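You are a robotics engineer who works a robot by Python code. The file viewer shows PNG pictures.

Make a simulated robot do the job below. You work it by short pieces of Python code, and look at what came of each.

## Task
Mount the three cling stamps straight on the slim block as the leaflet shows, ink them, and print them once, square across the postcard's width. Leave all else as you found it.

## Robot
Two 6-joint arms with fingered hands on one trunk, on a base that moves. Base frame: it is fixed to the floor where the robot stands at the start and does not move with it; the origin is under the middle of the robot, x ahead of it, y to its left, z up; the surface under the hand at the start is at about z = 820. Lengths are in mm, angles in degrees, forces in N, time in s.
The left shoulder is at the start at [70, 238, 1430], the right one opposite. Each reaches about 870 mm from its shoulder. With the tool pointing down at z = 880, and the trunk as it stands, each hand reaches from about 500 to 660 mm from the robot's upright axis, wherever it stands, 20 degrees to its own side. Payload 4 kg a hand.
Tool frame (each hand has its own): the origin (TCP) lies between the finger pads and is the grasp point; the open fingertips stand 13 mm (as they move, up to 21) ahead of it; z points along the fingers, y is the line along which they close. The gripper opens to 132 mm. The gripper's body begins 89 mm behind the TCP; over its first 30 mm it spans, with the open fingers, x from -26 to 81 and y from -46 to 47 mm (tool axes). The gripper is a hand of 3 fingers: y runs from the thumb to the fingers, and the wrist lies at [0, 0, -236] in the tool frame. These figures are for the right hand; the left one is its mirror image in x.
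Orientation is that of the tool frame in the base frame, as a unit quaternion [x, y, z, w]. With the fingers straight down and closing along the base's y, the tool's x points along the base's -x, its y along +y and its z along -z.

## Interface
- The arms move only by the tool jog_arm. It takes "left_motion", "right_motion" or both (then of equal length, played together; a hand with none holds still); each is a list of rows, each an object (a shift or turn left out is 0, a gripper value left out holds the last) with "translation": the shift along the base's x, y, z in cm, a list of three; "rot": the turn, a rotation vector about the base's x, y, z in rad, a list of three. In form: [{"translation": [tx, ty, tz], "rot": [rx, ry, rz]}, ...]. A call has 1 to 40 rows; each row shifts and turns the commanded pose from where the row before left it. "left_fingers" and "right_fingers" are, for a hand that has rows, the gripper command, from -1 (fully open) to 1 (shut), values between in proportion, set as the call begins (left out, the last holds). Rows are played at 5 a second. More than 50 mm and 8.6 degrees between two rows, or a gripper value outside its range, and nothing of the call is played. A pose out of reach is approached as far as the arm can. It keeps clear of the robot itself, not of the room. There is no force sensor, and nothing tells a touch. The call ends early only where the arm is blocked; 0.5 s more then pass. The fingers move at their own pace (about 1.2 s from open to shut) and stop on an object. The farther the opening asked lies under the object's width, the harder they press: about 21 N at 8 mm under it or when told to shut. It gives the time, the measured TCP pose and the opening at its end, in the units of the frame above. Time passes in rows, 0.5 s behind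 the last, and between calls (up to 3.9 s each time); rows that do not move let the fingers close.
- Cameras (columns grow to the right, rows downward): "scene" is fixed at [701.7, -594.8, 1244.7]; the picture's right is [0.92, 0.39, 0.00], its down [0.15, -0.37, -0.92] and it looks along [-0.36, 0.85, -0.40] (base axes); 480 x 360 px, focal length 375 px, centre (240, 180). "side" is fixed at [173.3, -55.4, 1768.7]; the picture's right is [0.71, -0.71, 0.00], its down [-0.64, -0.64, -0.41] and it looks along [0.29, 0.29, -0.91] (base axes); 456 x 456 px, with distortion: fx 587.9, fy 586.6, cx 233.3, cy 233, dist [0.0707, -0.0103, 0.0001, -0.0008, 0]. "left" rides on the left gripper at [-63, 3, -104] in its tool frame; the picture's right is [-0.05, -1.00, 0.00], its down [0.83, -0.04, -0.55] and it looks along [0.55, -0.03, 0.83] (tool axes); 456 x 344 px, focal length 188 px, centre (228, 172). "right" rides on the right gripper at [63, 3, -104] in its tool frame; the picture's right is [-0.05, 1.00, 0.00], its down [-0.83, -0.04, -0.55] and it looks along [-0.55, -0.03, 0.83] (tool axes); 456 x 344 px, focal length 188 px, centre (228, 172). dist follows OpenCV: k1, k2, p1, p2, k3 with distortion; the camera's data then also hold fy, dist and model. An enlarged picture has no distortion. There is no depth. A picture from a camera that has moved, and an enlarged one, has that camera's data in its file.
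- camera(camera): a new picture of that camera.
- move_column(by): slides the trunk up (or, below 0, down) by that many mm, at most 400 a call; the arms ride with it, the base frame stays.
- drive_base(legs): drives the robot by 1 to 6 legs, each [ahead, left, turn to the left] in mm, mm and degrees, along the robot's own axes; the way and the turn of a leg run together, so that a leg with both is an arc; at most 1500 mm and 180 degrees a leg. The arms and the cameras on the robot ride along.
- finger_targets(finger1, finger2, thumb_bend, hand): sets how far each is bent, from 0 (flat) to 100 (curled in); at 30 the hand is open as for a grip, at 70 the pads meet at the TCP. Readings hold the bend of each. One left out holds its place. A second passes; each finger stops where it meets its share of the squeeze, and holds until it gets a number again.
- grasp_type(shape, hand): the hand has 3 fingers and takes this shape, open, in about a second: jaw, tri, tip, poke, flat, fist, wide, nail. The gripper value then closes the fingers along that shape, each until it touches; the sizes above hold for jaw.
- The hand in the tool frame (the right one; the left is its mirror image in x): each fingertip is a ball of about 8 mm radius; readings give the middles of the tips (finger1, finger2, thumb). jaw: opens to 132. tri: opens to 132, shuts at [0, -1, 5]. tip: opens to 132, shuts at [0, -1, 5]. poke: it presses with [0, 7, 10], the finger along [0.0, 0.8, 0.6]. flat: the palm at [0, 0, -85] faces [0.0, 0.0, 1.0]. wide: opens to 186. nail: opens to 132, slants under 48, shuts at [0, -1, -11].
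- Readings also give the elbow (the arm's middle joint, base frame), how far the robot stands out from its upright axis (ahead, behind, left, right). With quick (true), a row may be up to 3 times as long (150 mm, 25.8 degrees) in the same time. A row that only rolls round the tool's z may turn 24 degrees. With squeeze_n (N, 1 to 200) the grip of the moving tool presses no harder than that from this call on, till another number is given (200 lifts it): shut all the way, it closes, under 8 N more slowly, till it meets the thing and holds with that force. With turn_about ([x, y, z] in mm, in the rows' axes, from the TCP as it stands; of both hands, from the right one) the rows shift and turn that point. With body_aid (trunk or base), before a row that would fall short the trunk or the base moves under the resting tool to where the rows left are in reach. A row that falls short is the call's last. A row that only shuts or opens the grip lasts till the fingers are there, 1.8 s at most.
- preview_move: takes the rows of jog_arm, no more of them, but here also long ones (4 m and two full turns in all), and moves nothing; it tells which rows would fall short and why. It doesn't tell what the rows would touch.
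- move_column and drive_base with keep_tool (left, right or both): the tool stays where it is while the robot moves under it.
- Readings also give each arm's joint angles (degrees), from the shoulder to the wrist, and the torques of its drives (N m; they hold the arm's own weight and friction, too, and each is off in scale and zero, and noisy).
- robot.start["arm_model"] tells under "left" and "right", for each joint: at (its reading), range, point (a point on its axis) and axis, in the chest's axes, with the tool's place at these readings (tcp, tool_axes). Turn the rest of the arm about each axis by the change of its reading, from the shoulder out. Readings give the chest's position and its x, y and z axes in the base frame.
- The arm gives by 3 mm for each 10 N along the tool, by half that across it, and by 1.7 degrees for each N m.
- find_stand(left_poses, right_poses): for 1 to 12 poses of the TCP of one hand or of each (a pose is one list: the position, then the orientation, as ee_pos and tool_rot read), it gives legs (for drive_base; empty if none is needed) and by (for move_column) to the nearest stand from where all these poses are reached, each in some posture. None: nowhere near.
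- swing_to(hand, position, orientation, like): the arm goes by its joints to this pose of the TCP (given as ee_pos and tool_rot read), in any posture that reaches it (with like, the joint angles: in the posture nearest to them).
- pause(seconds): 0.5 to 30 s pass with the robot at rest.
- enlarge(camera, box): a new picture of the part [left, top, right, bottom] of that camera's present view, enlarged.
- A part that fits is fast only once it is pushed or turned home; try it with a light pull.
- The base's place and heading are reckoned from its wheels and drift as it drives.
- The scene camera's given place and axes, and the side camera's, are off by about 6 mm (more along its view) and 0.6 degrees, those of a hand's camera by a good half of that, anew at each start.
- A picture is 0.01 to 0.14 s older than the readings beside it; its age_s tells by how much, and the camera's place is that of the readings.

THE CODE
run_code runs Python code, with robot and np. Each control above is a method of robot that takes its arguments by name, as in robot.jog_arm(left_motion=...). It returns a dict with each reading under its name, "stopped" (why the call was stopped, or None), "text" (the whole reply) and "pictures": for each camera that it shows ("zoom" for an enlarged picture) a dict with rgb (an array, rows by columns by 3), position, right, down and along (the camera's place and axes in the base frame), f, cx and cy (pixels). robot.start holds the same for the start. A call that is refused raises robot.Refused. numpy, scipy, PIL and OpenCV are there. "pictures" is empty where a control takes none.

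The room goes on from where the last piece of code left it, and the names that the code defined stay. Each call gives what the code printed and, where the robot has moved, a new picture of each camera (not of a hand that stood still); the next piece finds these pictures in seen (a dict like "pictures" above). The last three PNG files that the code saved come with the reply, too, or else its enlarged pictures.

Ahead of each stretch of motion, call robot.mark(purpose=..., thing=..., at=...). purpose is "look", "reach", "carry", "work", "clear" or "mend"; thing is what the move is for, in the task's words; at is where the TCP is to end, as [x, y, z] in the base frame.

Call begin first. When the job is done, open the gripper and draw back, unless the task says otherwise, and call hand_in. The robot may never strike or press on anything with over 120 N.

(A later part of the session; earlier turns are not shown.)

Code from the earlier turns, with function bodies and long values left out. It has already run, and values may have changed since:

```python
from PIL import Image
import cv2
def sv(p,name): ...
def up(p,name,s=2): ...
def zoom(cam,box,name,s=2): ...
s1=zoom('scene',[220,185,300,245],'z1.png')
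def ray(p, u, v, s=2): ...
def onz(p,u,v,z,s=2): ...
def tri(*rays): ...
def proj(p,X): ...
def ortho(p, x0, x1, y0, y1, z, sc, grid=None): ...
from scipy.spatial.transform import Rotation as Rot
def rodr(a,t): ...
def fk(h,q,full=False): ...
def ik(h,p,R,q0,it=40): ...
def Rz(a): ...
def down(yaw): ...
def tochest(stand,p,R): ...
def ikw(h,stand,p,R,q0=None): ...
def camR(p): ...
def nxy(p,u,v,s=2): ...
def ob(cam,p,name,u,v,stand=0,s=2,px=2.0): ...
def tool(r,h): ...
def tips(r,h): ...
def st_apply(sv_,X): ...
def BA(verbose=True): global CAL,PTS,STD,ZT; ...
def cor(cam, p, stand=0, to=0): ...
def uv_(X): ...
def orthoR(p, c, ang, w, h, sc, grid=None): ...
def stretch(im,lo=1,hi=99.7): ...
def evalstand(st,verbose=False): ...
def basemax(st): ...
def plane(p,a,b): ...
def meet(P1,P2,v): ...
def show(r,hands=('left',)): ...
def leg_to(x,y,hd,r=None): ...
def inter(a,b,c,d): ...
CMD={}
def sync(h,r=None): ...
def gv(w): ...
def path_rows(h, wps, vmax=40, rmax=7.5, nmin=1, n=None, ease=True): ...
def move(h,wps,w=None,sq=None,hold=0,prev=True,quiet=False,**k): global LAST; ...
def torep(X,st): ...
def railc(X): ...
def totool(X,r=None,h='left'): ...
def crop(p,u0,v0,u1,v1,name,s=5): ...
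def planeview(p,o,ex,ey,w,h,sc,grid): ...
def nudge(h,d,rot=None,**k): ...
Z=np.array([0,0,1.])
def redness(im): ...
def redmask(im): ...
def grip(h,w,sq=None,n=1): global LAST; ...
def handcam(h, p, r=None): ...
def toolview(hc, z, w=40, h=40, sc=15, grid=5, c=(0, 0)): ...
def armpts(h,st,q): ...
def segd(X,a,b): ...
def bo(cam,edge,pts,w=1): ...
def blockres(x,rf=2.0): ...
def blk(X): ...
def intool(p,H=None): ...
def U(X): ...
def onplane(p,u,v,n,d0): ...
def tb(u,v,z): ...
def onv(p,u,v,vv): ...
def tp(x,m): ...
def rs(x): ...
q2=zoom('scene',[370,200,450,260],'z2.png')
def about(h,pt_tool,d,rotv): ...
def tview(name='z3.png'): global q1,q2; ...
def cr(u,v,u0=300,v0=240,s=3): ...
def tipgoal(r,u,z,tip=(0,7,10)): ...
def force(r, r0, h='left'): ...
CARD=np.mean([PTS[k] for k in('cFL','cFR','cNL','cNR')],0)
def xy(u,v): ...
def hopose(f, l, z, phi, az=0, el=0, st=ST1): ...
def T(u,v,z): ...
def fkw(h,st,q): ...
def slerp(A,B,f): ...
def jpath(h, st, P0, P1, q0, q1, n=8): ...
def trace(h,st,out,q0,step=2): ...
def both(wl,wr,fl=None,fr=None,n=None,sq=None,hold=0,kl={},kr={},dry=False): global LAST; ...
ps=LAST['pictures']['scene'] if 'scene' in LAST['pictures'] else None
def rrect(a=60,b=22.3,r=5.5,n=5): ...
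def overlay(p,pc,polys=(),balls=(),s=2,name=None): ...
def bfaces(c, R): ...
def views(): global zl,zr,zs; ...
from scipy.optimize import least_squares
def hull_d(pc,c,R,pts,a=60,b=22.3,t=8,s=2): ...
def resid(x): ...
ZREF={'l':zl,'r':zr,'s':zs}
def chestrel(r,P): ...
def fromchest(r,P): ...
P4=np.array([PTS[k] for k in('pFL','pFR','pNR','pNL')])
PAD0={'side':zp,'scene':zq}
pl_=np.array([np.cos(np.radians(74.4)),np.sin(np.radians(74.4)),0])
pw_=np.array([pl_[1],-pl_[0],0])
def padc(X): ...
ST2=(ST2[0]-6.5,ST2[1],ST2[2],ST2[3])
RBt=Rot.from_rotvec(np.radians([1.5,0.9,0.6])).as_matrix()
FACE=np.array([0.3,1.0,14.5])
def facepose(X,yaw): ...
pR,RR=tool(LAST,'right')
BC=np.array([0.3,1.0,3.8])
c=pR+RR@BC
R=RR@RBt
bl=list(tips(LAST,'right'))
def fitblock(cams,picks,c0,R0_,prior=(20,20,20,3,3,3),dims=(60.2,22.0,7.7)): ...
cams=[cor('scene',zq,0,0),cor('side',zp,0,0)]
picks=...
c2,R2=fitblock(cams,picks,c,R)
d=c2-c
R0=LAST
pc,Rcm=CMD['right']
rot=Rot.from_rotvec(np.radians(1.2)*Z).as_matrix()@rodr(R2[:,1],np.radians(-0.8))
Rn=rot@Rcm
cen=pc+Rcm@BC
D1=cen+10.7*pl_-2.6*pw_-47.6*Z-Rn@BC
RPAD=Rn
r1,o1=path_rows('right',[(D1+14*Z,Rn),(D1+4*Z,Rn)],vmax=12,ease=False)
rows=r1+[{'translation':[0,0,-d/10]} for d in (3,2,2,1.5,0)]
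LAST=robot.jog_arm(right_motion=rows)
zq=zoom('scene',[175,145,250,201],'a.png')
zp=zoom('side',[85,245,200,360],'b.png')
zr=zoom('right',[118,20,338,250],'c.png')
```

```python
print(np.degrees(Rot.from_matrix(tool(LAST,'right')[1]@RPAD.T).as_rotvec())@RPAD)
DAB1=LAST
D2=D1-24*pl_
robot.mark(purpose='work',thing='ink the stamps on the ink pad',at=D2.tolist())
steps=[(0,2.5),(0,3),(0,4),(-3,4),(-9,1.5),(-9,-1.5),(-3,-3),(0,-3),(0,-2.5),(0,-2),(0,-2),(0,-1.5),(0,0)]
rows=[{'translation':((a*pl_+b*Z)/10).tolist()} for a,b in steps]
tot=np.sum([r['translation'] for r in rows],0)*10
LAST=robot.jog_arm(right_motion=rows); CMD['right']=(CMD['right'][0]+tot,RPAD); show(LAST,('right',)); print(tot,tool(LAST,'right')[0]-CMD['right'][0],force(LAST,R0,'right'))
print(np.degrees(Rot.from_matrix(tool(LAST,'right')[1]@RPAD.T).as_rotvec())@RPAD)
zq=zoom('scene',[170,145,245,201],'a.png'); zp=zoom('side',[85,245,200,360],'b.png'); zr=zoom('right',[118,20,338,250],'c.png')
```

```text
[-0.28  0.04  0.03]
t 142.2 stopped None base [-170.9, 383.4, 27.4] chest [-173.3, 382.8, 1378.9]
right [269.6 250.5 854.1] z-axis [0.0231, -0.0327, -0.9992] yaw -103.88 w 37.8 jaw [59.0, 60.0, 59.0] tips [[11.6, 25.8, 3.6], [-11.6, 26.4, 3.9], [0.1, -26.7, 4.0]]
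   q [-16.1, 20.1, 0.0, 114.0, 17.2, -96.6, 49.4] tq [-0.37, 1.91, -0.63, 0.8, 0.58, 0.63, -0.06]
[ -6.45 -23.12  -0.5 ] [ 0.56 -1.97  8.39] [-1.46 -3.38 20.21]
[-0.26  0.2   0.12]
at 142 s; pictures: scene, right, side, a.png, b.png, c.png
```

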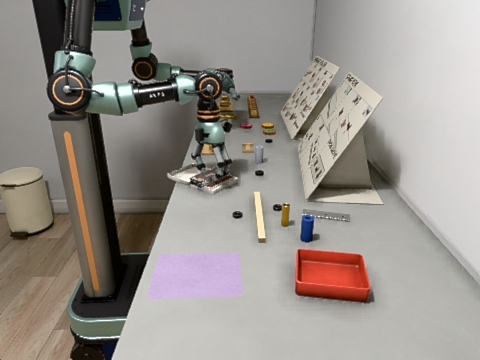

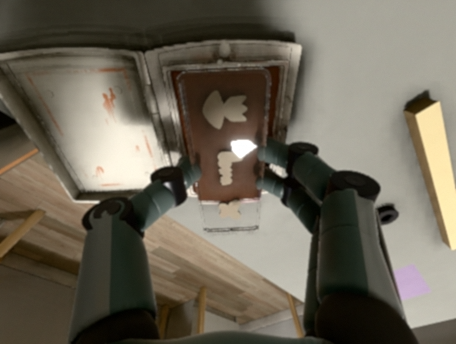

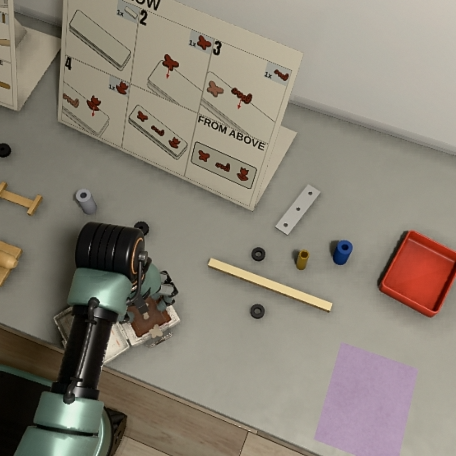

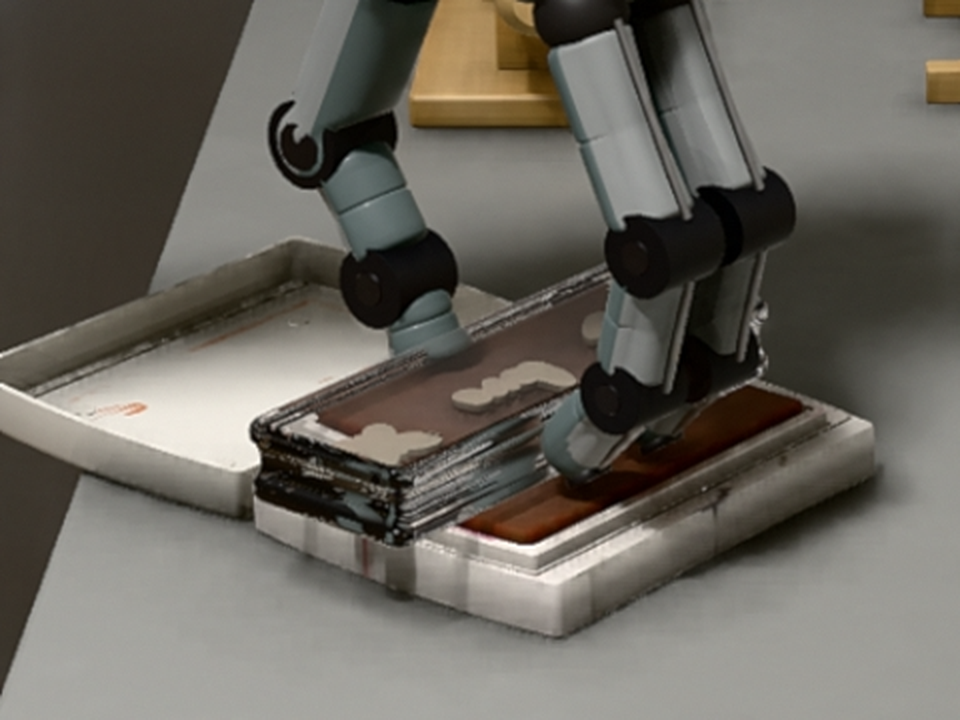

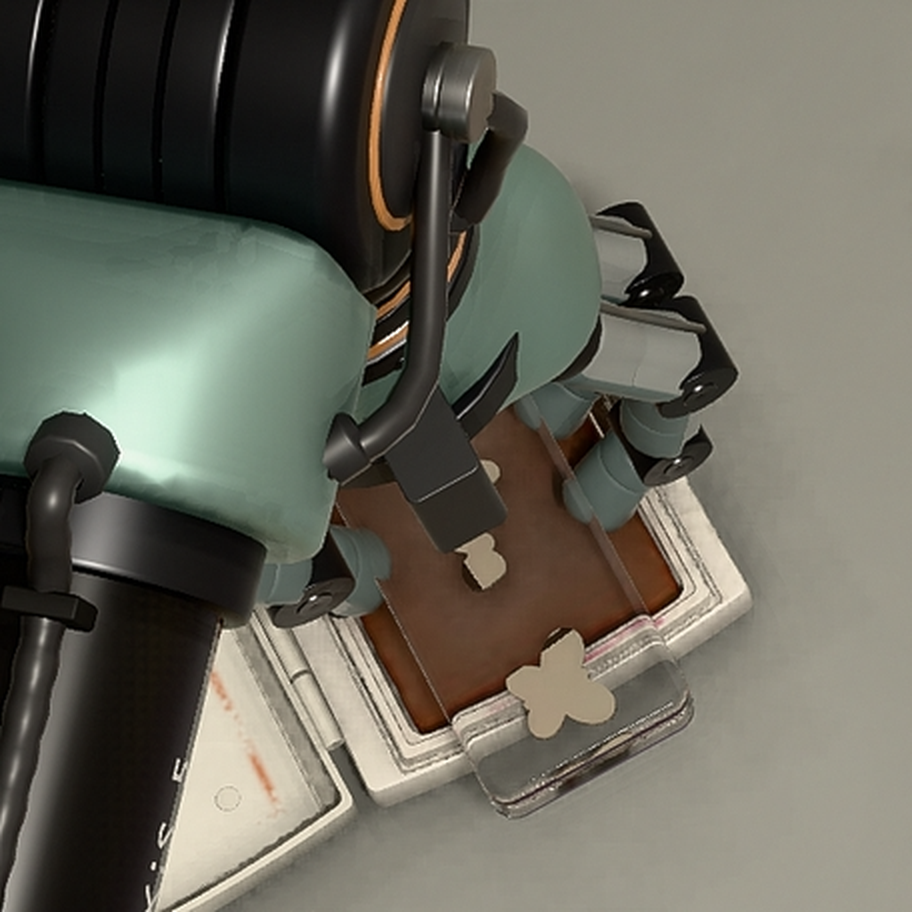

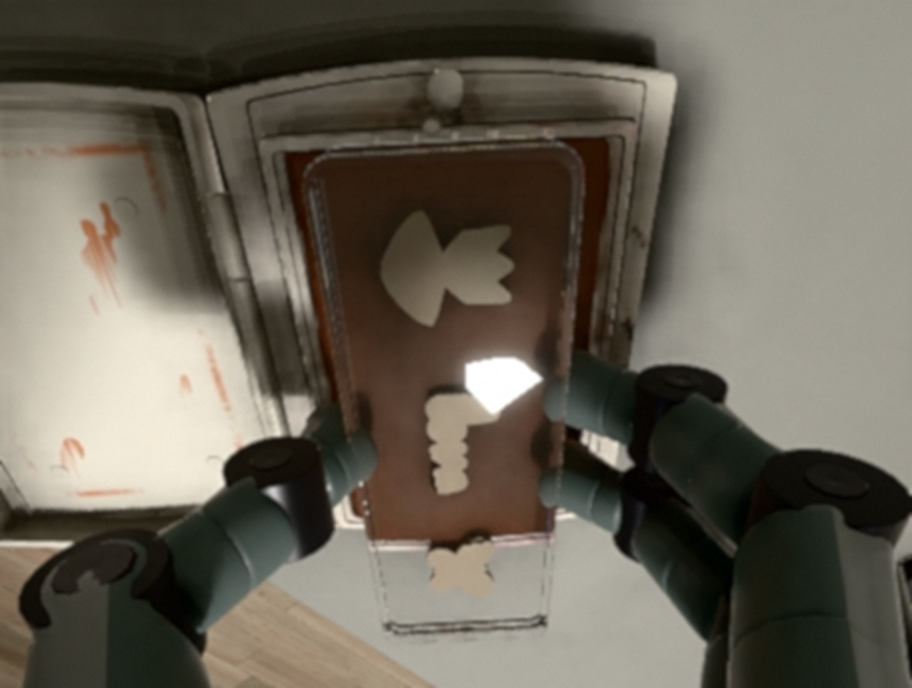

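```python
DAB2=LAST
qR=np.array(LAST['right_joint angles'])
# world -> reported frame at this stand (heading drift)
TH2=-1.2; cB_=c.copy()
def w2r(X): return Rz(-TH2)@(np.array(X,float)-c2)+cB_
def r2w(X): return Rz(TH2)@(np.array(X,float)-cB_)+c2
print(w2r(CARD)-CARD)
LIFT=(CMD['right'][0]+38*Z,RPAD)
for t,vv,zz,yaw in ((55,-110,930,-85),(55,-60,930,-90),(50,-110,925,-75),(55,-140,930,-80)):
    az=np.radians(-61.5); ax=np.cross([0,0,-1.],[np.cos(az),np.sin(az),0]); RI=rodr(ax,np.radians(t))@down(yaw)
    INS=(T(350,vv,zz),RI); q,e,m=ikw('right',ST2,*INS,qR); print(np.round(q),round(e,1),round(m))
az=np.radians(-61.5); ax=np.cross([0,0,-1.],[np.cos(az),np.sin(az),0]); RI=rodr(ax,np.radians(52))@down(-80)
INS=(T(350,-125,928),RI)
W=[(CMD['right'][0]+12*Z,RPAD),(LIFT[0]-10*pl_,RPAD),(T(350,10,915),slerp(RPAD,RI,0.45)),INS]
rows,out=path_rows('right',W,vmax=22,rmax=5.5); qI=trace('right',ST2,out,qR)
RBt2=RPAD.T@(Rz(-TH2)@down(-105.6))
print(np.degrees(Rot.from_matrix(RBt2).as_rotvec()))
sv=CMD['right']; CMD['right']=INS
RC=Rz(-TH2)@down(-64.8)@RBt2.T; HCARD=(w2r(CARD)-RC@FACE+30*Z,RC)
rows2,out2=path_rows('right',[HCARD],vmax=22,rmax=5.5); trace('right',ST2,out2,qI); CMD['right']=sv
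```

```text
[ 7.35 12.86 -1.21]
[-20.  31.   0. 109. -25. -95.  32.] 0.0 20
[-18.  20.   0. 111. -36. -96.  30.] 0.0 19
[-21.  36.   0. 110. -16. -95.  24.] 0.0 20
[-22.  38.   0. 107. -19. -93.  30.] 0.0 22
0 tcp [346. 128. 846.] wr [ 345.  137. 1082.] cam [386. 181. 948.] el [  34.   82. 1079.] tilt 2 [-16.  19.   0. 112.  16. -96.  48.] 0.0 19
2 tcp [345. 126. 869.] wr [ 344.  136. 1105.] cam [384. 179. 971.] el [  35.   69. 1084.] tilt 2 [-16.  22.   0. 116.  19. -99.  50.] 0.0 16
4 tcp [338. 106. 894.] wr [ 339.  134. 1128.] cam [377. 168. 991.] el [  35.   53. 1091.] tilt 7 [ -16.   25.    0.  121.   18. -104.   50.] 0.0 11
6 tcp [343.  65. 906.] wr [ 345.  126. 1134.] cam [379. 143. 993.] el [  43.   40. 1096.] tilt 15 [ -15.   27.    0.  120.   12. -107.   46.] 0.0 8
8 tcp [349.  20. 914.] wr [ 351.  111. 1131.] cam [382. 110. 988.] el [  48.   24. 1105.] tilt 23 [ -15.   31.    0.  118.    8. -106.   41.] 0.0 9
10 tcp [351. -21. 919.] wr [ 350.  101. 1122.] cam [379.  81. 979.] el [  45.   15. 1111.] tilt 31 [ -16.   33.    0.  117.    1. -105.   36.] 0.0 10
12 tcp [352. -61. 924.] wr [ 345.   88. 1107.] cam [373.  50. 969.] el [  40.    6. 1118.] tilt 39 [ -18.   35.    0.  114.   -6. -102.   33.] 0.0 13
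14 tcp [ 351. -102.  927.] wr [ 337.   71. 1087.] cam [366.  15. 955.] el [  33.   -4. 1127.] tilt 48 [-20.  37.   0. 111. -12. -97.  30.] 0.0 18
16 tcp [ 350. -125.  928.] wr [ 332.   60. 1073.] cam [361.  -5. 946.] el [  28.   -9. 1131.] tilt 52 [-21.  38.   0. 109. -16. -94.  30.] 0.0 21
min margin 8.322783877776587
[1.48 1.7  0.62]
0 tcp [ 350. -125.  928.] wr [ 332.   60. 1073.] cam [361.  -5. 946.] el [  28.   -9. 1131.] tilt 52 [-21.  38.   0. 109. -16. -94.  30.] 0.0 21
2 tcp [ 350. -139.  921.] wr [ 330.   31. 1083.] cam [359. -21. 950.] el [  33.  -44. 1163.] tilt 47 [-24.  46.   0. 108.  -4. -91.  33.] 0.0 24
4 tcp [ 351. -164.  909.] wr [ 329.  -24. 1098.] cam [354. -52. 956.] el [  50.  -93. 1230.] tilt 37 [-30.  61.   0. 105.  18. -79.  37.] 0.0 36
6 tcp [ 352. -189.  897.] wr [ 331.  -84. 1107.] cam [351. -87. 962.] el [  74. -118. 1289.] tilt 27 [-36.  74.   0.  98.  38. -62.  34.] 0.0 30
8 tcp [ 353. -215.  884.] wr [ 336. -147. 1110.] cam [ 350. -124.  966.] el [  83. -121. 1299.] tilt 17 [-35.  76.   0.  87.  57. -52.  14.] 0.0 31
10 tcp [ 354. -240.  872.] wr [ 343. -211. 1106.] cam [ 350. -165.  967.] el [  85. -108. 1259.] tilt 7 [-22.  68.   0.  71.  70. -58. -15.] 0.0 44
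12 tcp [ 354. -254.  865.] wr [ 348. -247. 1101.] cam [ 350. -188.  967.] el [ 103.  -95. 1232.] tilt 2 [-11.  63.   0.  58.  72. -65. -30.] 0.0 50
min margin 20.592383768874228
at 142 s; pictures: none, as the robot has not moved
```

```python
W=[(CMD['right'][0]+12*Z,RPAD),(CMD['right'][0]+34*Z-6*pl_,RPAD),(T(350,10,905),slerp(RPAD,RI,0.45)),INS]
robot.mark(purpose='carry',thing='inked block (to the postcard)',at=HCARD[0].tolist())
p0=CMD['right'][0].copy(); CMD['right']=(p0+9*Z,RPAD)
rows,out=path_rows('right',W[1:],vmax=22,rmax=5.5)
rows=[{'translation':[0,0,0.25]},{'translation':[0,0,0.3]},{'translation':[0,0,0.35]}]+rows
LAST=robot.jog_arm(right_motion=rows); CMD['right']=out[-1]; show(LAST,('right',)); print(tool(LAST,'right')[0]-CMD['right'][0])
pR,RR=tool(LAST,'right'); uvp=proj(cor('scene',seen['scene'],0,0),r2w(pR+RR@FACE)); print(uvp)
zi=zoom('scene',[int(uvp[0]-45),int(uvp[1]-34),int(uvp[0]+45),int(uvp[1]+34)],'a.png'); zq=zoom('scene',[160,150,244,213],'b.png')
```

```text
t 146.2 stopped None base [-170.9, 383.5, 27.4] chest [-171.0, 382.4, 1379.4]
right [371.3  18.4 927.1] z-axis [0.3727, -0.6903, -0.6202] yaw -73.20 w 37.7 jaw [59.0, 59.0, 59.0] tips [[12.1, 27.3, 5.3], [-11.4, 26.1, 4.6], [-0.1, -25.2, 3.8]]
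   q [-22.3, 38.7, 0.0, 109.6, -14.8, -94.8, 30.7] tq [3.15, 7.95, -0.72, 4.47, -0.89, -0.45, -0.08]
[ 0.24 -2.65 -0.9 ]
[199.89 196.95]
at 146 s; pictures: scene, right, side, a.png, b.png
```

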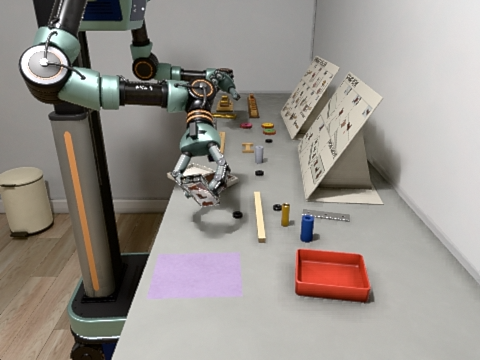

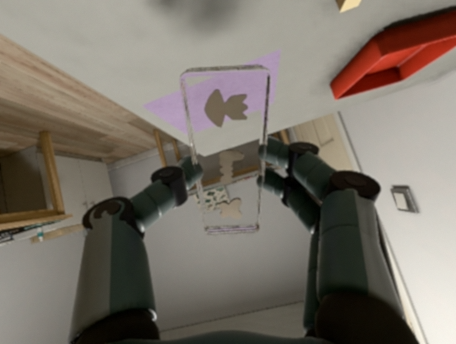

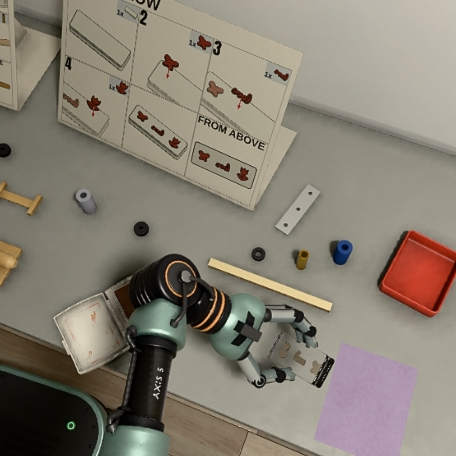

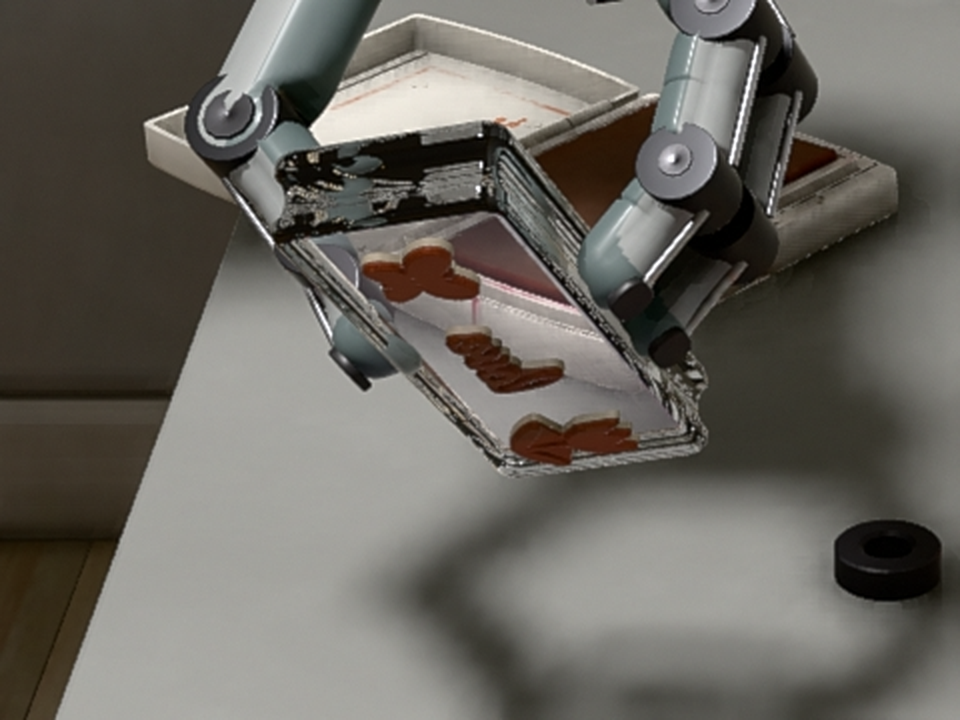

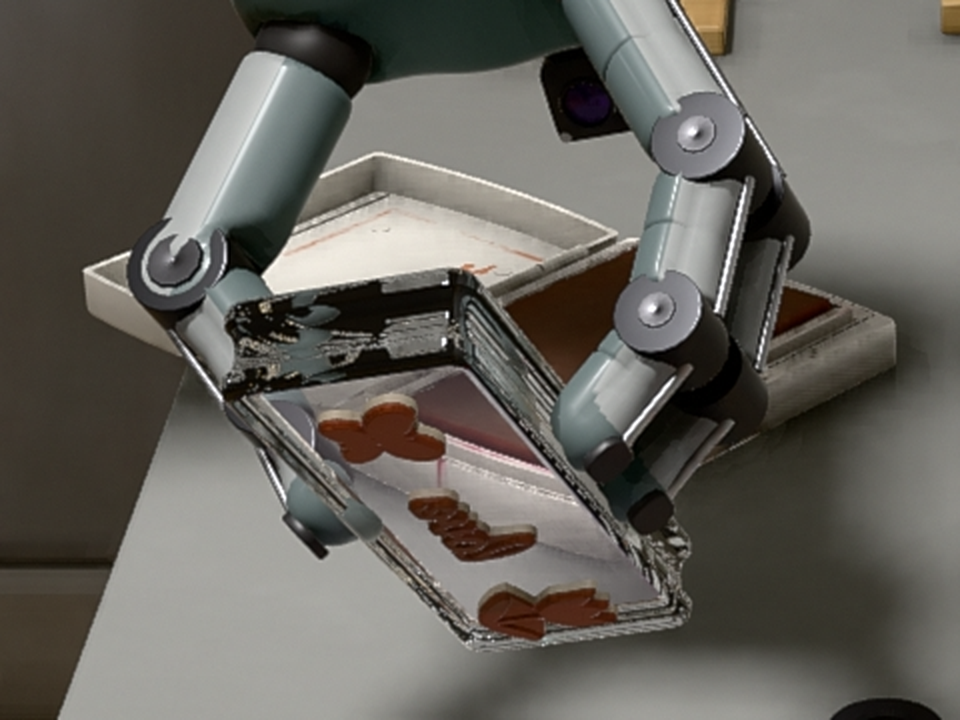

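```python
zs_=[robot.enlarge(camera='scene',box=[180,180,228,216])['pictures']['zoom'] for i in range(3)]
im=np.mean([z['rgb'].astype(float) for z in zs_],0)
out_=np.clip(255*(im/255*1.9)**0.9,0,255).astype(np.uint8)
Image.fromarray(out_).resize((960,720),Image.BICUBIC).save('a.png')
def samp(p,u,v,r=2): a=p['rgb'][v//2-r:v//2+r+1,u//2-r:u//2+r+1].reshape(-1,3).mean(0); return np.round(a),np.round(a/a[0],2)
for nm,px in(('butterfly',(420,275)),('butterfly',(385,270)),('butterfly',(455,290)),('love',(505,378)),('tulip',(545,440)),('tulip',(600,437)),('felt',(600,170)),('table',(600,540))): print(nm,samp(zi,*px))
for nm,px in(('dry butterfly',(240,595-420)),): pass
print('dry, earlier scene view:'); 
zz=ZREF['l']; print(samp(zz,450,280),samp(zz,420,545))
```

```text
butterfly (array([77., 36., 18.]), array([1.  , 0.46, 0.24]))
butterfly (array([82., 34., 12.]), array([1.  , 0.41, 0.15]))
butterfly (array([77., 35., 19.]), array([1.  , 0.45, 0.24]))
love (array([64., 33., 18.]), array([1.  , 0.51, 0.29]))
tulip (array([69., 28., 11.]), array([1.  , 0.41, 0.16]))
tulip (array([77., 36., 20.]), array([1.  , 0.47, 0.26]))
felt (array([42., 23.,  7.]), array([1.  , 0.54, 0.17]))
table (array([148., 148., 142.]), array([1.  , 1.  , 0.96]))
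dry, earlier scene view:
(array([99., 35., 11.]), array([1.  , 0.35, 0.11])) (array([96., 33., 10.]), array([1.  , 0.35, 0.11]))
at 146 s; pictures: a.png
```

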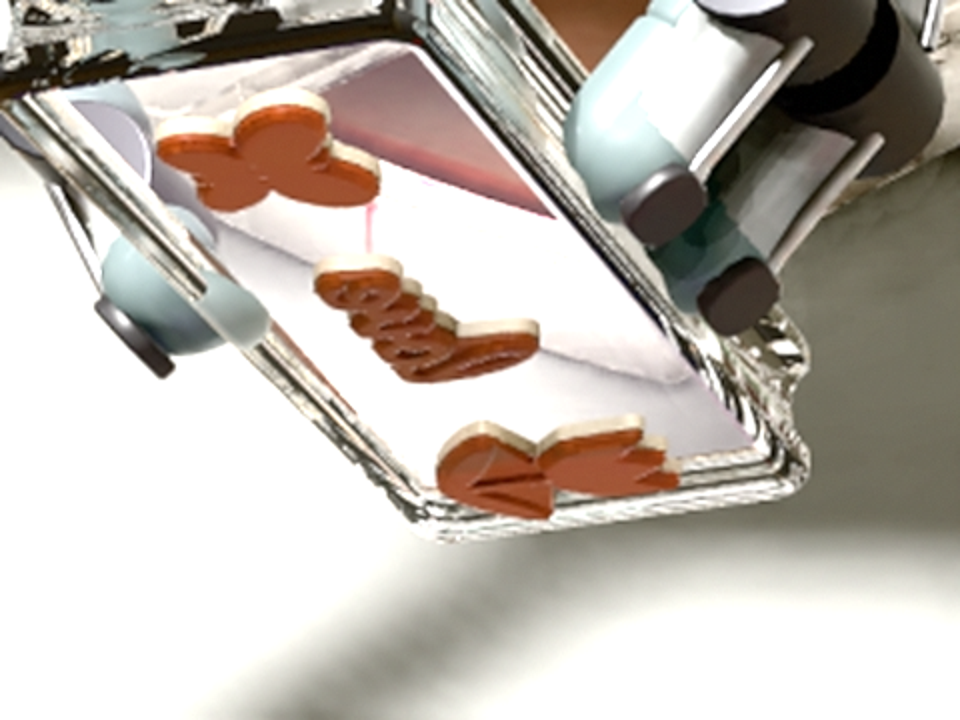

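```python
zq2=robot.enlarge(camera='scene',box=[170,145,245,201])['pictures']['zoom']; zq1=robot.enlarge(camera='scene',box=[175,145,250,201])['pictures']['zoom']
pR2,RR2=tool(DAB2,'right'); c0=r2w(pR2+RR2@BC); R0_=Rz(TH2)@RR2@RBt2
cams=[cor('scene',zq2,0,0),cor('side',zp,0,0)]
picks=[[(262,418),(600,268),(251,432),(256,490),(280,511),(390,545),(420,541),(540,488),(768,320),(768,365)],[(398,622),(450,724),(494,803),(550,432),(620,574),(688,695),(520,816),(680,734)]]
c3,R3=fitblock(cams,picks,c0,R0_); print(padc(c0),padc(c3),np.round(R3,3))
overlay(zp,cams[1],bfaces(c3,R3)+[(P4,(0,255,255))],name='b.png')
pR1,RR1=tool(DAB1,'right'); c0=r2w(pR1+RR1@BC); R0_=Rz(TH2)@RR1@RBt2
zp1=zp
cams=[cor('scene',zq1,0,0),cor('side',zp1,0,0)]
picks=[[(282,379),(615,233),(270,393),(275,455),(300,474),(410,507),(440,503),(555,449),(778,290),(777,335)],[(345,505),(400,618),(444,700),(505,332),(580,473),(642,595),(470,714),(632,633)]]
c4,R4=fitblock(cams,picks,c0,R0_); print(padc(c0),padc(c4),np.round(R4,3))
print([padc(r2w(t)) for t in tips(DAB2,'right')])
```

```text
shift [-1.77  1.49 -0.26] rot (block axes) [ 1.29  0.1  -0.44] sd [0.12 0.19 0.22 0.48 0.26 0.2 ]
[ 1.1  0.9 -0.6 -2.1  1.7 -1.9 -0.7  2.5  0.1  0.1  0.5  0.9 -0.8  0.8 -3.   1.  -0.1  2. ]
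[-12.2   0.7 851.5] [-11.2  -1.4 851.3] [[ 0.26  0.96 -0.02]
 [ 0.96 -0.26  0.01]
 [ 0.01 -0.02 -1.  ]]
shift [-0.4   0.12  1.01] rot (block axes) [2.59 0.45 0.18] sd [0.12 0.2  0.22 0.5  0.26 0.2 ]
[ 0.8  0.3 -0.2 -1.6  3.  -2.1  0.   0.9  0.4  0.4  0.7  1.9  0.4  0.   0.4  1.7 -0.   0.6]
[ 11.8   0.6 851.3] [ 11.8   0.1 852.3] [[ 0.27  0.96 -0.04]
 [ 0.96 -0.27  0.02]
 [ 0.01 -0.04 -1.  ]]
[array([ -0.7,  25.4, 852.2]), array([-23.9,  26.2, 852.5]), array([-12.7, -26.9, 850.5])]
at 146 s; pictures: b.png
```

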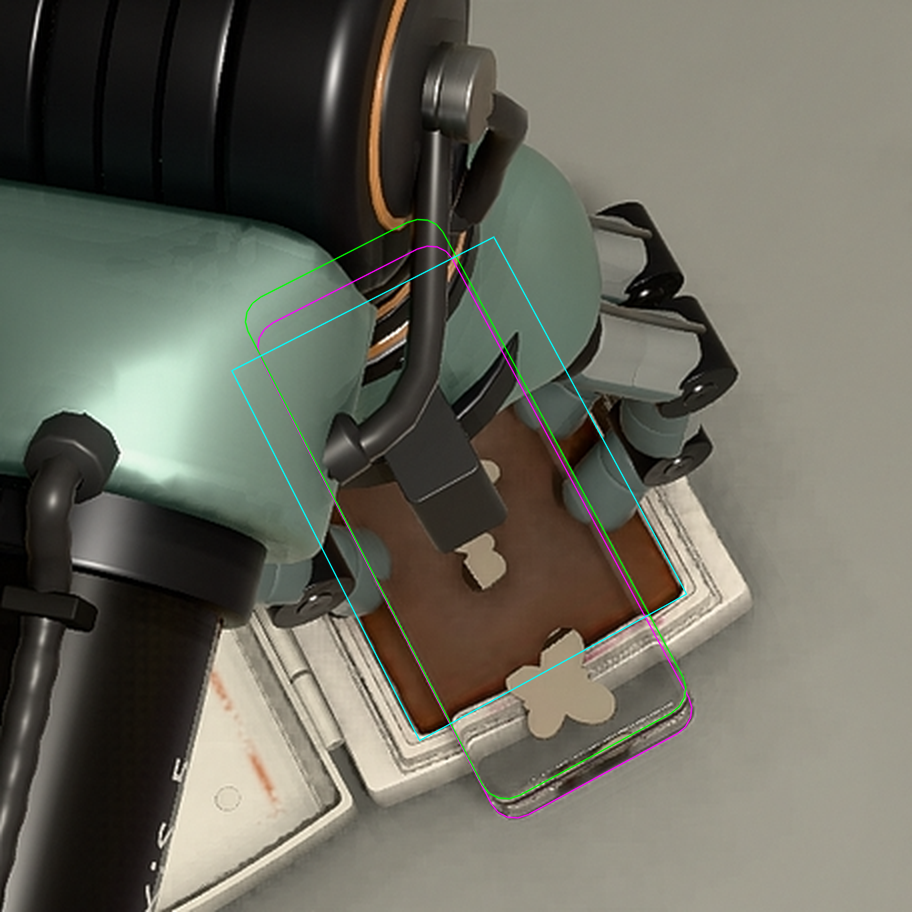

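```python
def hues(img,box,minsat=0.55):
    a=img[box[1]:box[3],box[0]:box[2]].reshape(-1,3).astype(float); m=(a[:,0]>40)&((a[:,0]-a[:,2])/np.maximum(a[:,0],1)>minsat)&(a[:,0]>a[:,1]*1.5)
    a=a[m]; h=(a[:,1]-a[:,2])/(a[:,0]-a[:,2])*60
    return len(a),np.round(np.percentile(h,[10,50,90]),1),np.round(np.median(a,0))
print('dry (scene, on the block)',hues(ps['rgb'],(380,205,420,240)))
print('dry (scene, hand-over)',hues(ZREF['s']['rgb'],(140,220,200,300),0.4),hues(ZREF['s']['rgb'],(225,180,255,235),0.4))
print('now butterfly',hues(im,(75,45,195,108)),'love',hues(im,(155,130,272,195)),'tulip',hues(im,(215,208,345,262)))
print('felt',hues(PAD0['scene']['rgb'],(200,125,410,210)))
```

```text
Traceback (most recent call last):
  File "code124", line 5, in <module>
    print('dry (scene, on the block)',hues(ps['rgb'],(380,205,420,240)))
                                           ~~^^^^^^^
TypeError: 'NoneType' object is not subscriptable
at 146 s; pictures: none, as the robot has not moved
```

```python
cands=[]
for k,v in list(globals().items()):
    if isinstance(v,dict) and 'rgb' in v and 'position' in v and np.linalg.norm(np.array(v['position'])-[701.7,-594.8,1244.7])<5:
        n,h,col=hues(v['rgb'],(0,0,480,360),0.6) if True else None
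        cands.append(k); print(k,round(v['f']),np.round(v['cx']),n,h,col)
print('dry (scene, hand-over)',hues(ZREF['s']['rgb'],(140,220,200,300),0.4),hues(ZREF['s']['rgb'],(225,180,255,235),0.4))
print('now butterfly',hues(im,(75,45,195,108)),'love',hues(im,(155,130,272,195)),'tulip',hues(im,(215,208,345,262)))
print('felt',hues(PAD0['scene']['rgb'],(200,125,410,210)))
```

```text
s1 2250 120.0 3008 [14.1 15.9 20.2] [179.  73.  34.]
s2 2250 -720.0 14 [6.7 7.2 8. ] [196.  76.  58.]
s3 1929 -197.0 1401 [11.6 13.  16.7] [79. 31. 17.]
f1 2250 510.0 884 [ 7.5  9.1 10.7] [49. 21. 16.]
f2 2250 240.0 2748 [14.  15.9 16.9] [180.  74.  35.]
a2 750 480.0 1906 [28.6 29.4 30.3] [137.  88.  41.]
c1 1637 436.0 326 [ 7.5  9.1 10.9] [49. 21. 16.]
h2 2250 120.0 3645 [14.7 17.5 24.9] [95. 53. 28.]
h8 2250 -720.0 14 [6.4 6.9 7.1] [195.  76.  59.]
k2 2250 120.0 2466 [15.  21.2 33.3] [89. 47. 22.]
w2_ 1125 270.0 1350 [19.  28.5 37.3] [68. 39. 14.]
m2 2250 -660.0 3367 [14.6 16.3 17.6] [137.  55.  24.]
q2 2250 -780.0 1367 [15.2 17.  18.3] [79. 30.  9.]
q2b 2250 -780.0 503 [13.7 16.7 19.5] [94. 33.  8.]
Traceback (most recent call last):
  File "code125", line 4, in <module>
    n,h,col=hues(v['rgb'],(0,0,480,360),0.6) if True else None
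            ~~~~^^^^^^^^^^^^^^^^^^^^^^^^^^^^
  File "code124", line 4, in hues
    return len(a),np.round(np.percentile(h,[10,50,90]),1),np.round(np.median(a,0))
                           ~~~~~~~~~~~~~^^^^^^^^^^^^^^
IndexError: index -1 is out of bounds for axis 0 with size 0
at 146 s; pictures: none, as the robot has not moved
```

```python
print('now butterfly',hues(im,(75,45,195,108)),'love',hues(im,(155,130,272,195)),'tulip',hues(im,(215,208,345,262)))
print('felt',hues(PAD0['scene']['rgb'],(200,125,410,210)))
a=im; H=(a[...,1]-a[...,2])/np.maximum(a[...,0]-a[...,2],1)*60; S_=(a[...,0]-a[...,2])/np.maximum(a[...,0],1)
vis=cv2.applyColorMap(np.clip((H-10)/16*255,0,255).astype(np.uint8),cv2.COLORMAP_JET)[...,::-1].copy(); vis[S_<0.55]=128
Image.fromarray(vis).resize((960,720),Image.NEAREST).save('a.png')
up(q2,'b.png'); up(s1,'c.png')
```

```text
now butterfly (3497, array([16.3, 17.5, 19.2]), array([78., 37., 20.])) love (2576, array([16.2, 18.8, 21.4]), array([64., 32., 17.])) tulip (3307, array([15.6, 17.3, 20.8]), array([74., 37., 20.]))
felt (2735, array([15.2, 20.3, 22.2]), array([108.,  62.,  37.]))
at 146 s; pictures: a.png, b.png, c.png
```

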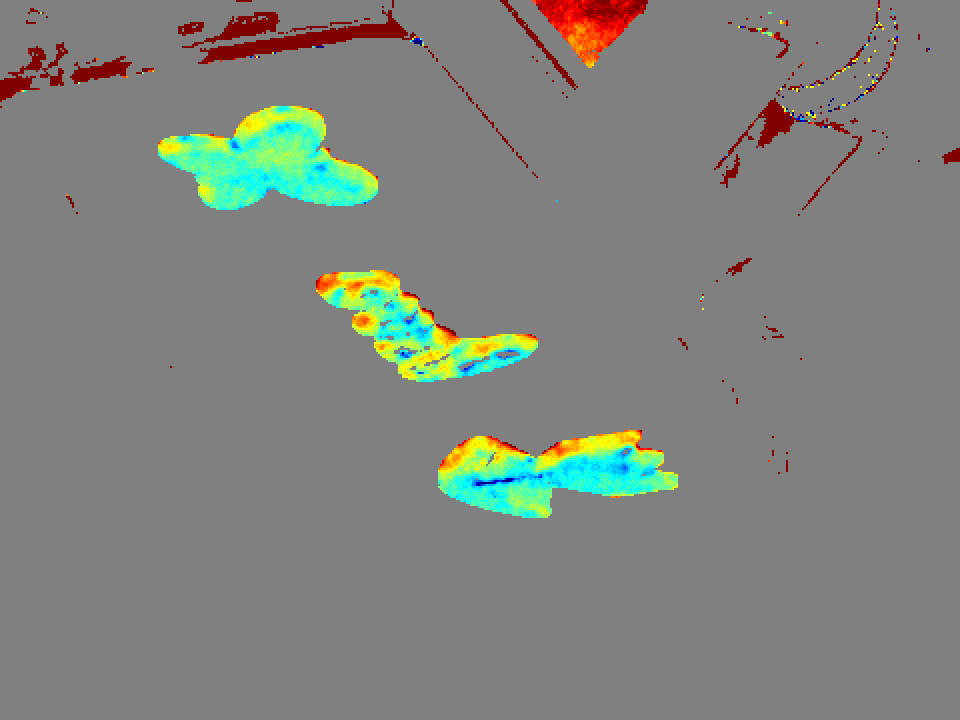

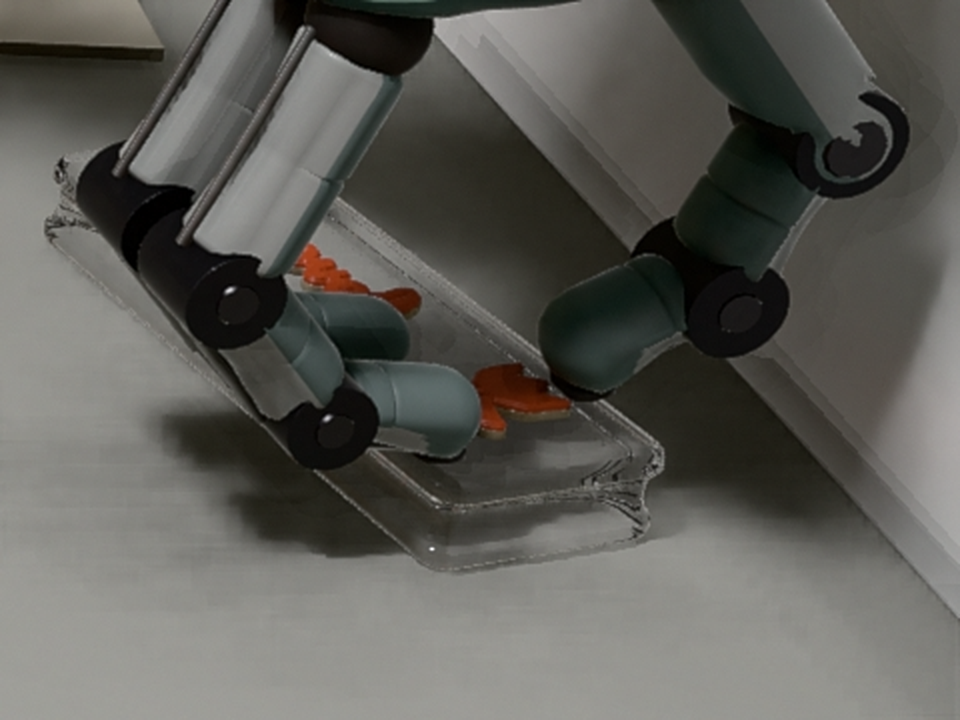

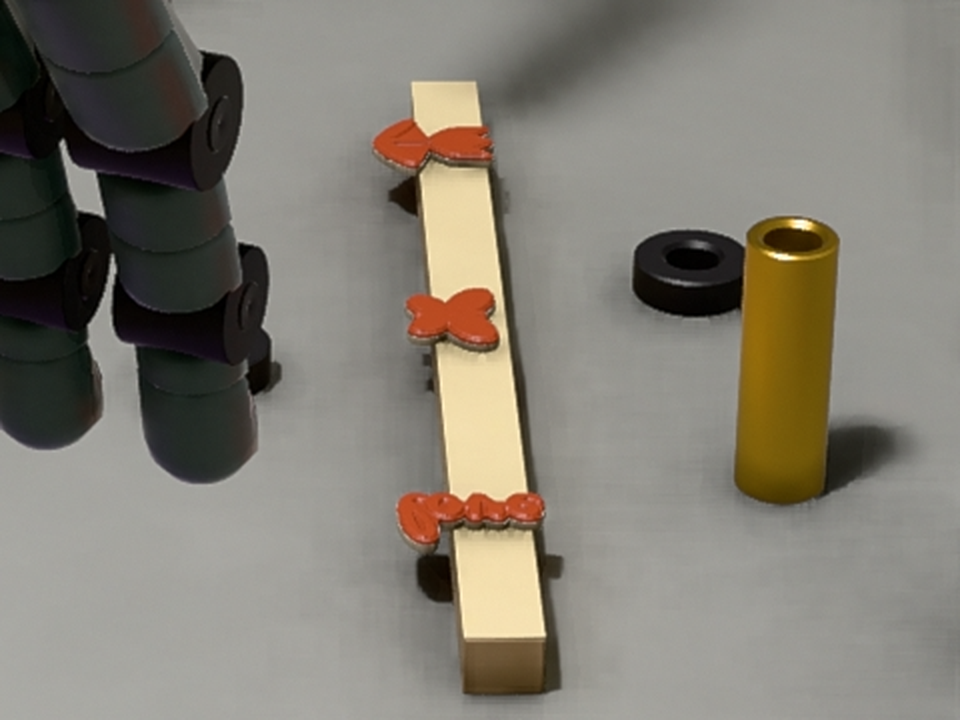

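```python
a=ZREF['l']['rgb']
print('dry, left cam',hues(a,(200,112,250,166)),hues(a,(205,186,243,240)),hues(a,(194,256,245,292)))
zs_=[robot.enlarge(camera='scene',box=[185,184,221,211])['pictures']['zoom'] for i in range(4)]
im2=np.mean([z['rgb'].astype(float) for z in zs_],0)
Image.fromarray(np.clip((im2-5)*2.6,0,255).astype(np.uint8)).resize((1200,900),Image.BICUBIC).save('a.png')
Image.fromarray(np.clip((a[100:300,170:280].astype(float))*2.0,0,255).astype(np.uint8)).resize((550,1000),Image.BICUBIC).save('b.png')
zl_=robot.camera(camera='left')['pictures']['left']; up(zl_,'c.png')
```

```text
dry, left cam (1265, array([15.9, 16.9, 17.6]), array([98., 35., 10.])) (806, array([15.4, 16.9, 18. ]), array([95., 35., 11.])) (792, array([15.4, 16.9, 18.5]), array([102.,  39.,  14.]))
at 146 s; pictures: a.png, b.png, c.png
```

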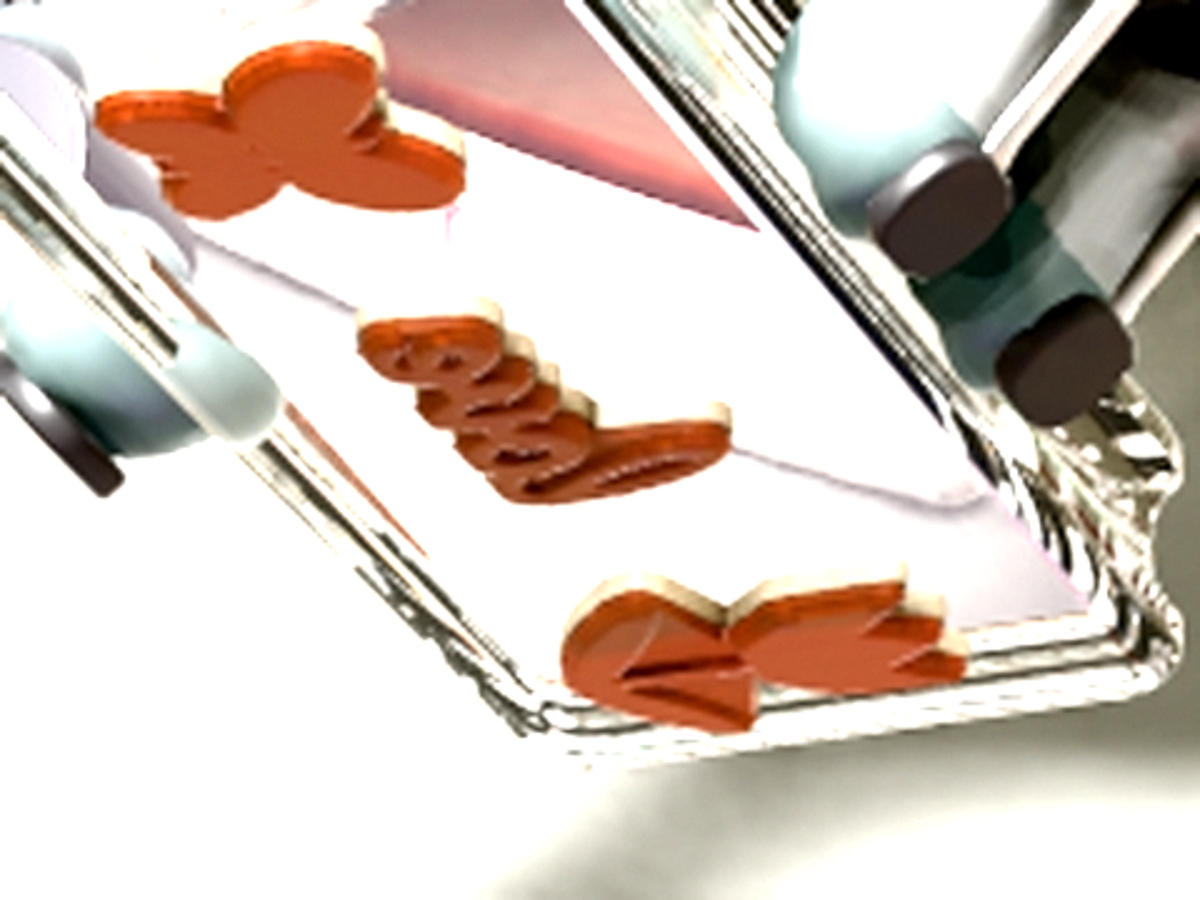

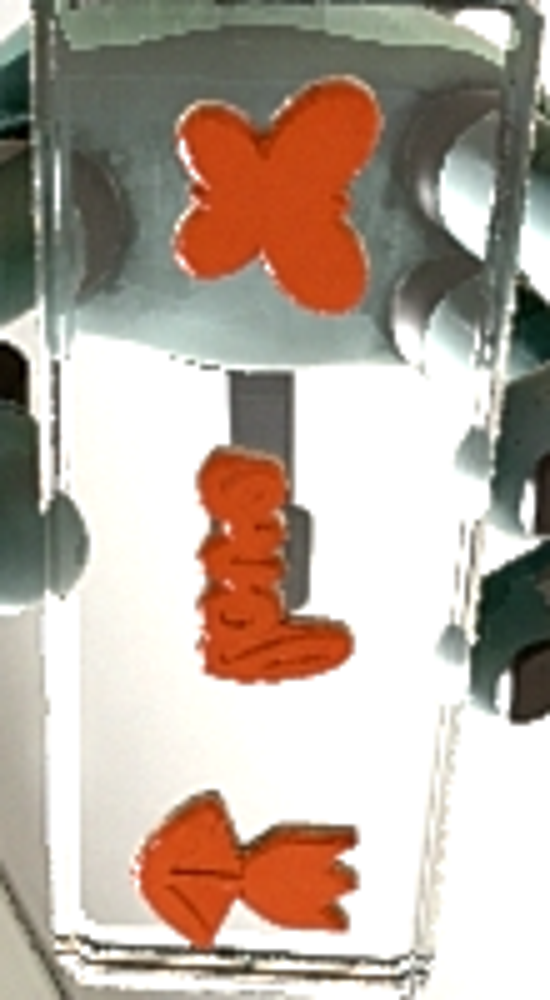

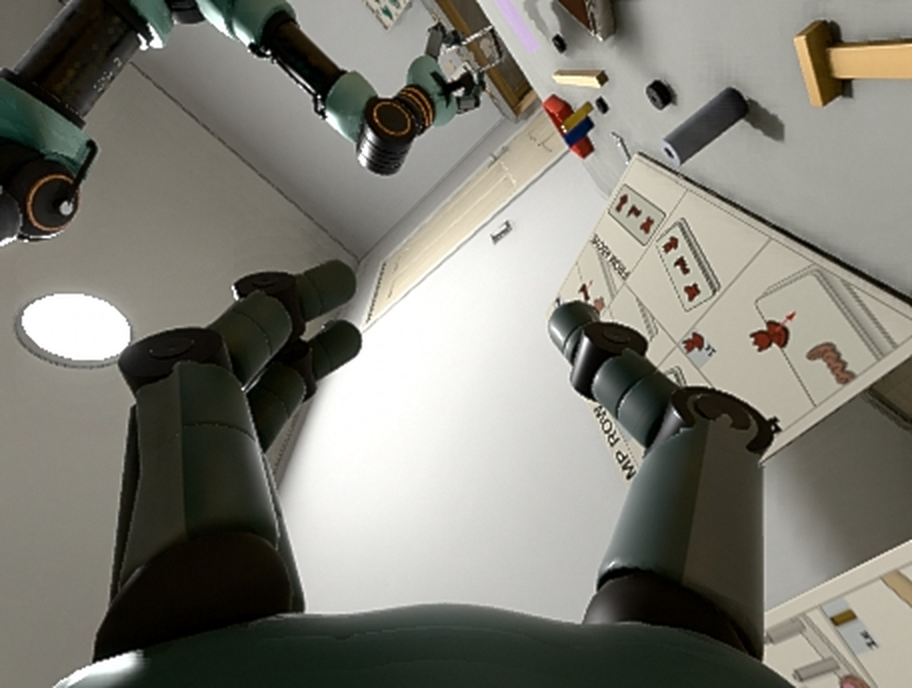

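```python
IM_INK1=im2.copy(); INS_meas=tool(LAST,'right')
def tilted(Pcmd,R,deg):
    N=Pcmd+R@FACE; R2_=rodr(R[:,1],np.radians(deg))@R
    return N-R2_@FACE,R2_
DA=tilted(D1-4.6*pl_,RPAD,0.7); DB=tilted(D1-18*pl_,RPAD,-1.7)
robot.mark(purpose='mend',thing='ink the stamps on the ink pad',at=DA[0].tolist())
W=[(T(350,10,905),slerp(RPAD,RI,0.45)),(DA[0]+32*Z-10*pl_,DA[1]),(DA[0]+5*Z,DA[1])]
rows,out=path_rows('right',W,vmax=22,rmax=5.5)
rows+=[{'translation':[0,0,-d/10]} for d in (3,3,3,2.5,2.5,0)]
LAST=robot.jog_arm(right_motion=rows); CMD['right']=(DA[0]-9*Z,DA[1]); show(LAST,('right',)); print(tool(LAST,'right')[0]-CMD['right'][0],force(LAST,R0,'right'))
print(np.degrees(Rot.from_matrix(tool(LAST,'right')[1]@DA[1].T).as_rotvec())@RPAD)
zq=zoom('scene',[175,145,250,201],'a.png'); zp=zoom('side',[85,245,200,360],'b.png'); zr=zoom('right',[118,20,338,250],'c.png')
```

```text
t 150.9 stopped None base [-170.9, 383.4, 27.4] chest [-175.5, 381.9, 1378.3]
right [274.6 270.  853.5] z-axis [0.0277, -0.0189, -0.9994] yaw -103.39 w 38.5 jaw [59.0, 59.0, 59.0] tips [[12.2, 25.6, 4.2], [-11.4, 26.1, 4.6], [-0.1, -25.2, 3.8]]
   q [-13.9, 16.6, 0.0, 112.8, 14.5, -97.2, 47.3] tq [-0.86, 0.37, -0.71, -0.76, 0.58, 0.65, -0.12]
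[ 0.38 -0.98 11.79] [-1.87 -4.4  25.  ]
[-0.33  0.33 -0.36]
at 151 s; pictures: scene, right, side, a.png, b.png, c.png
```

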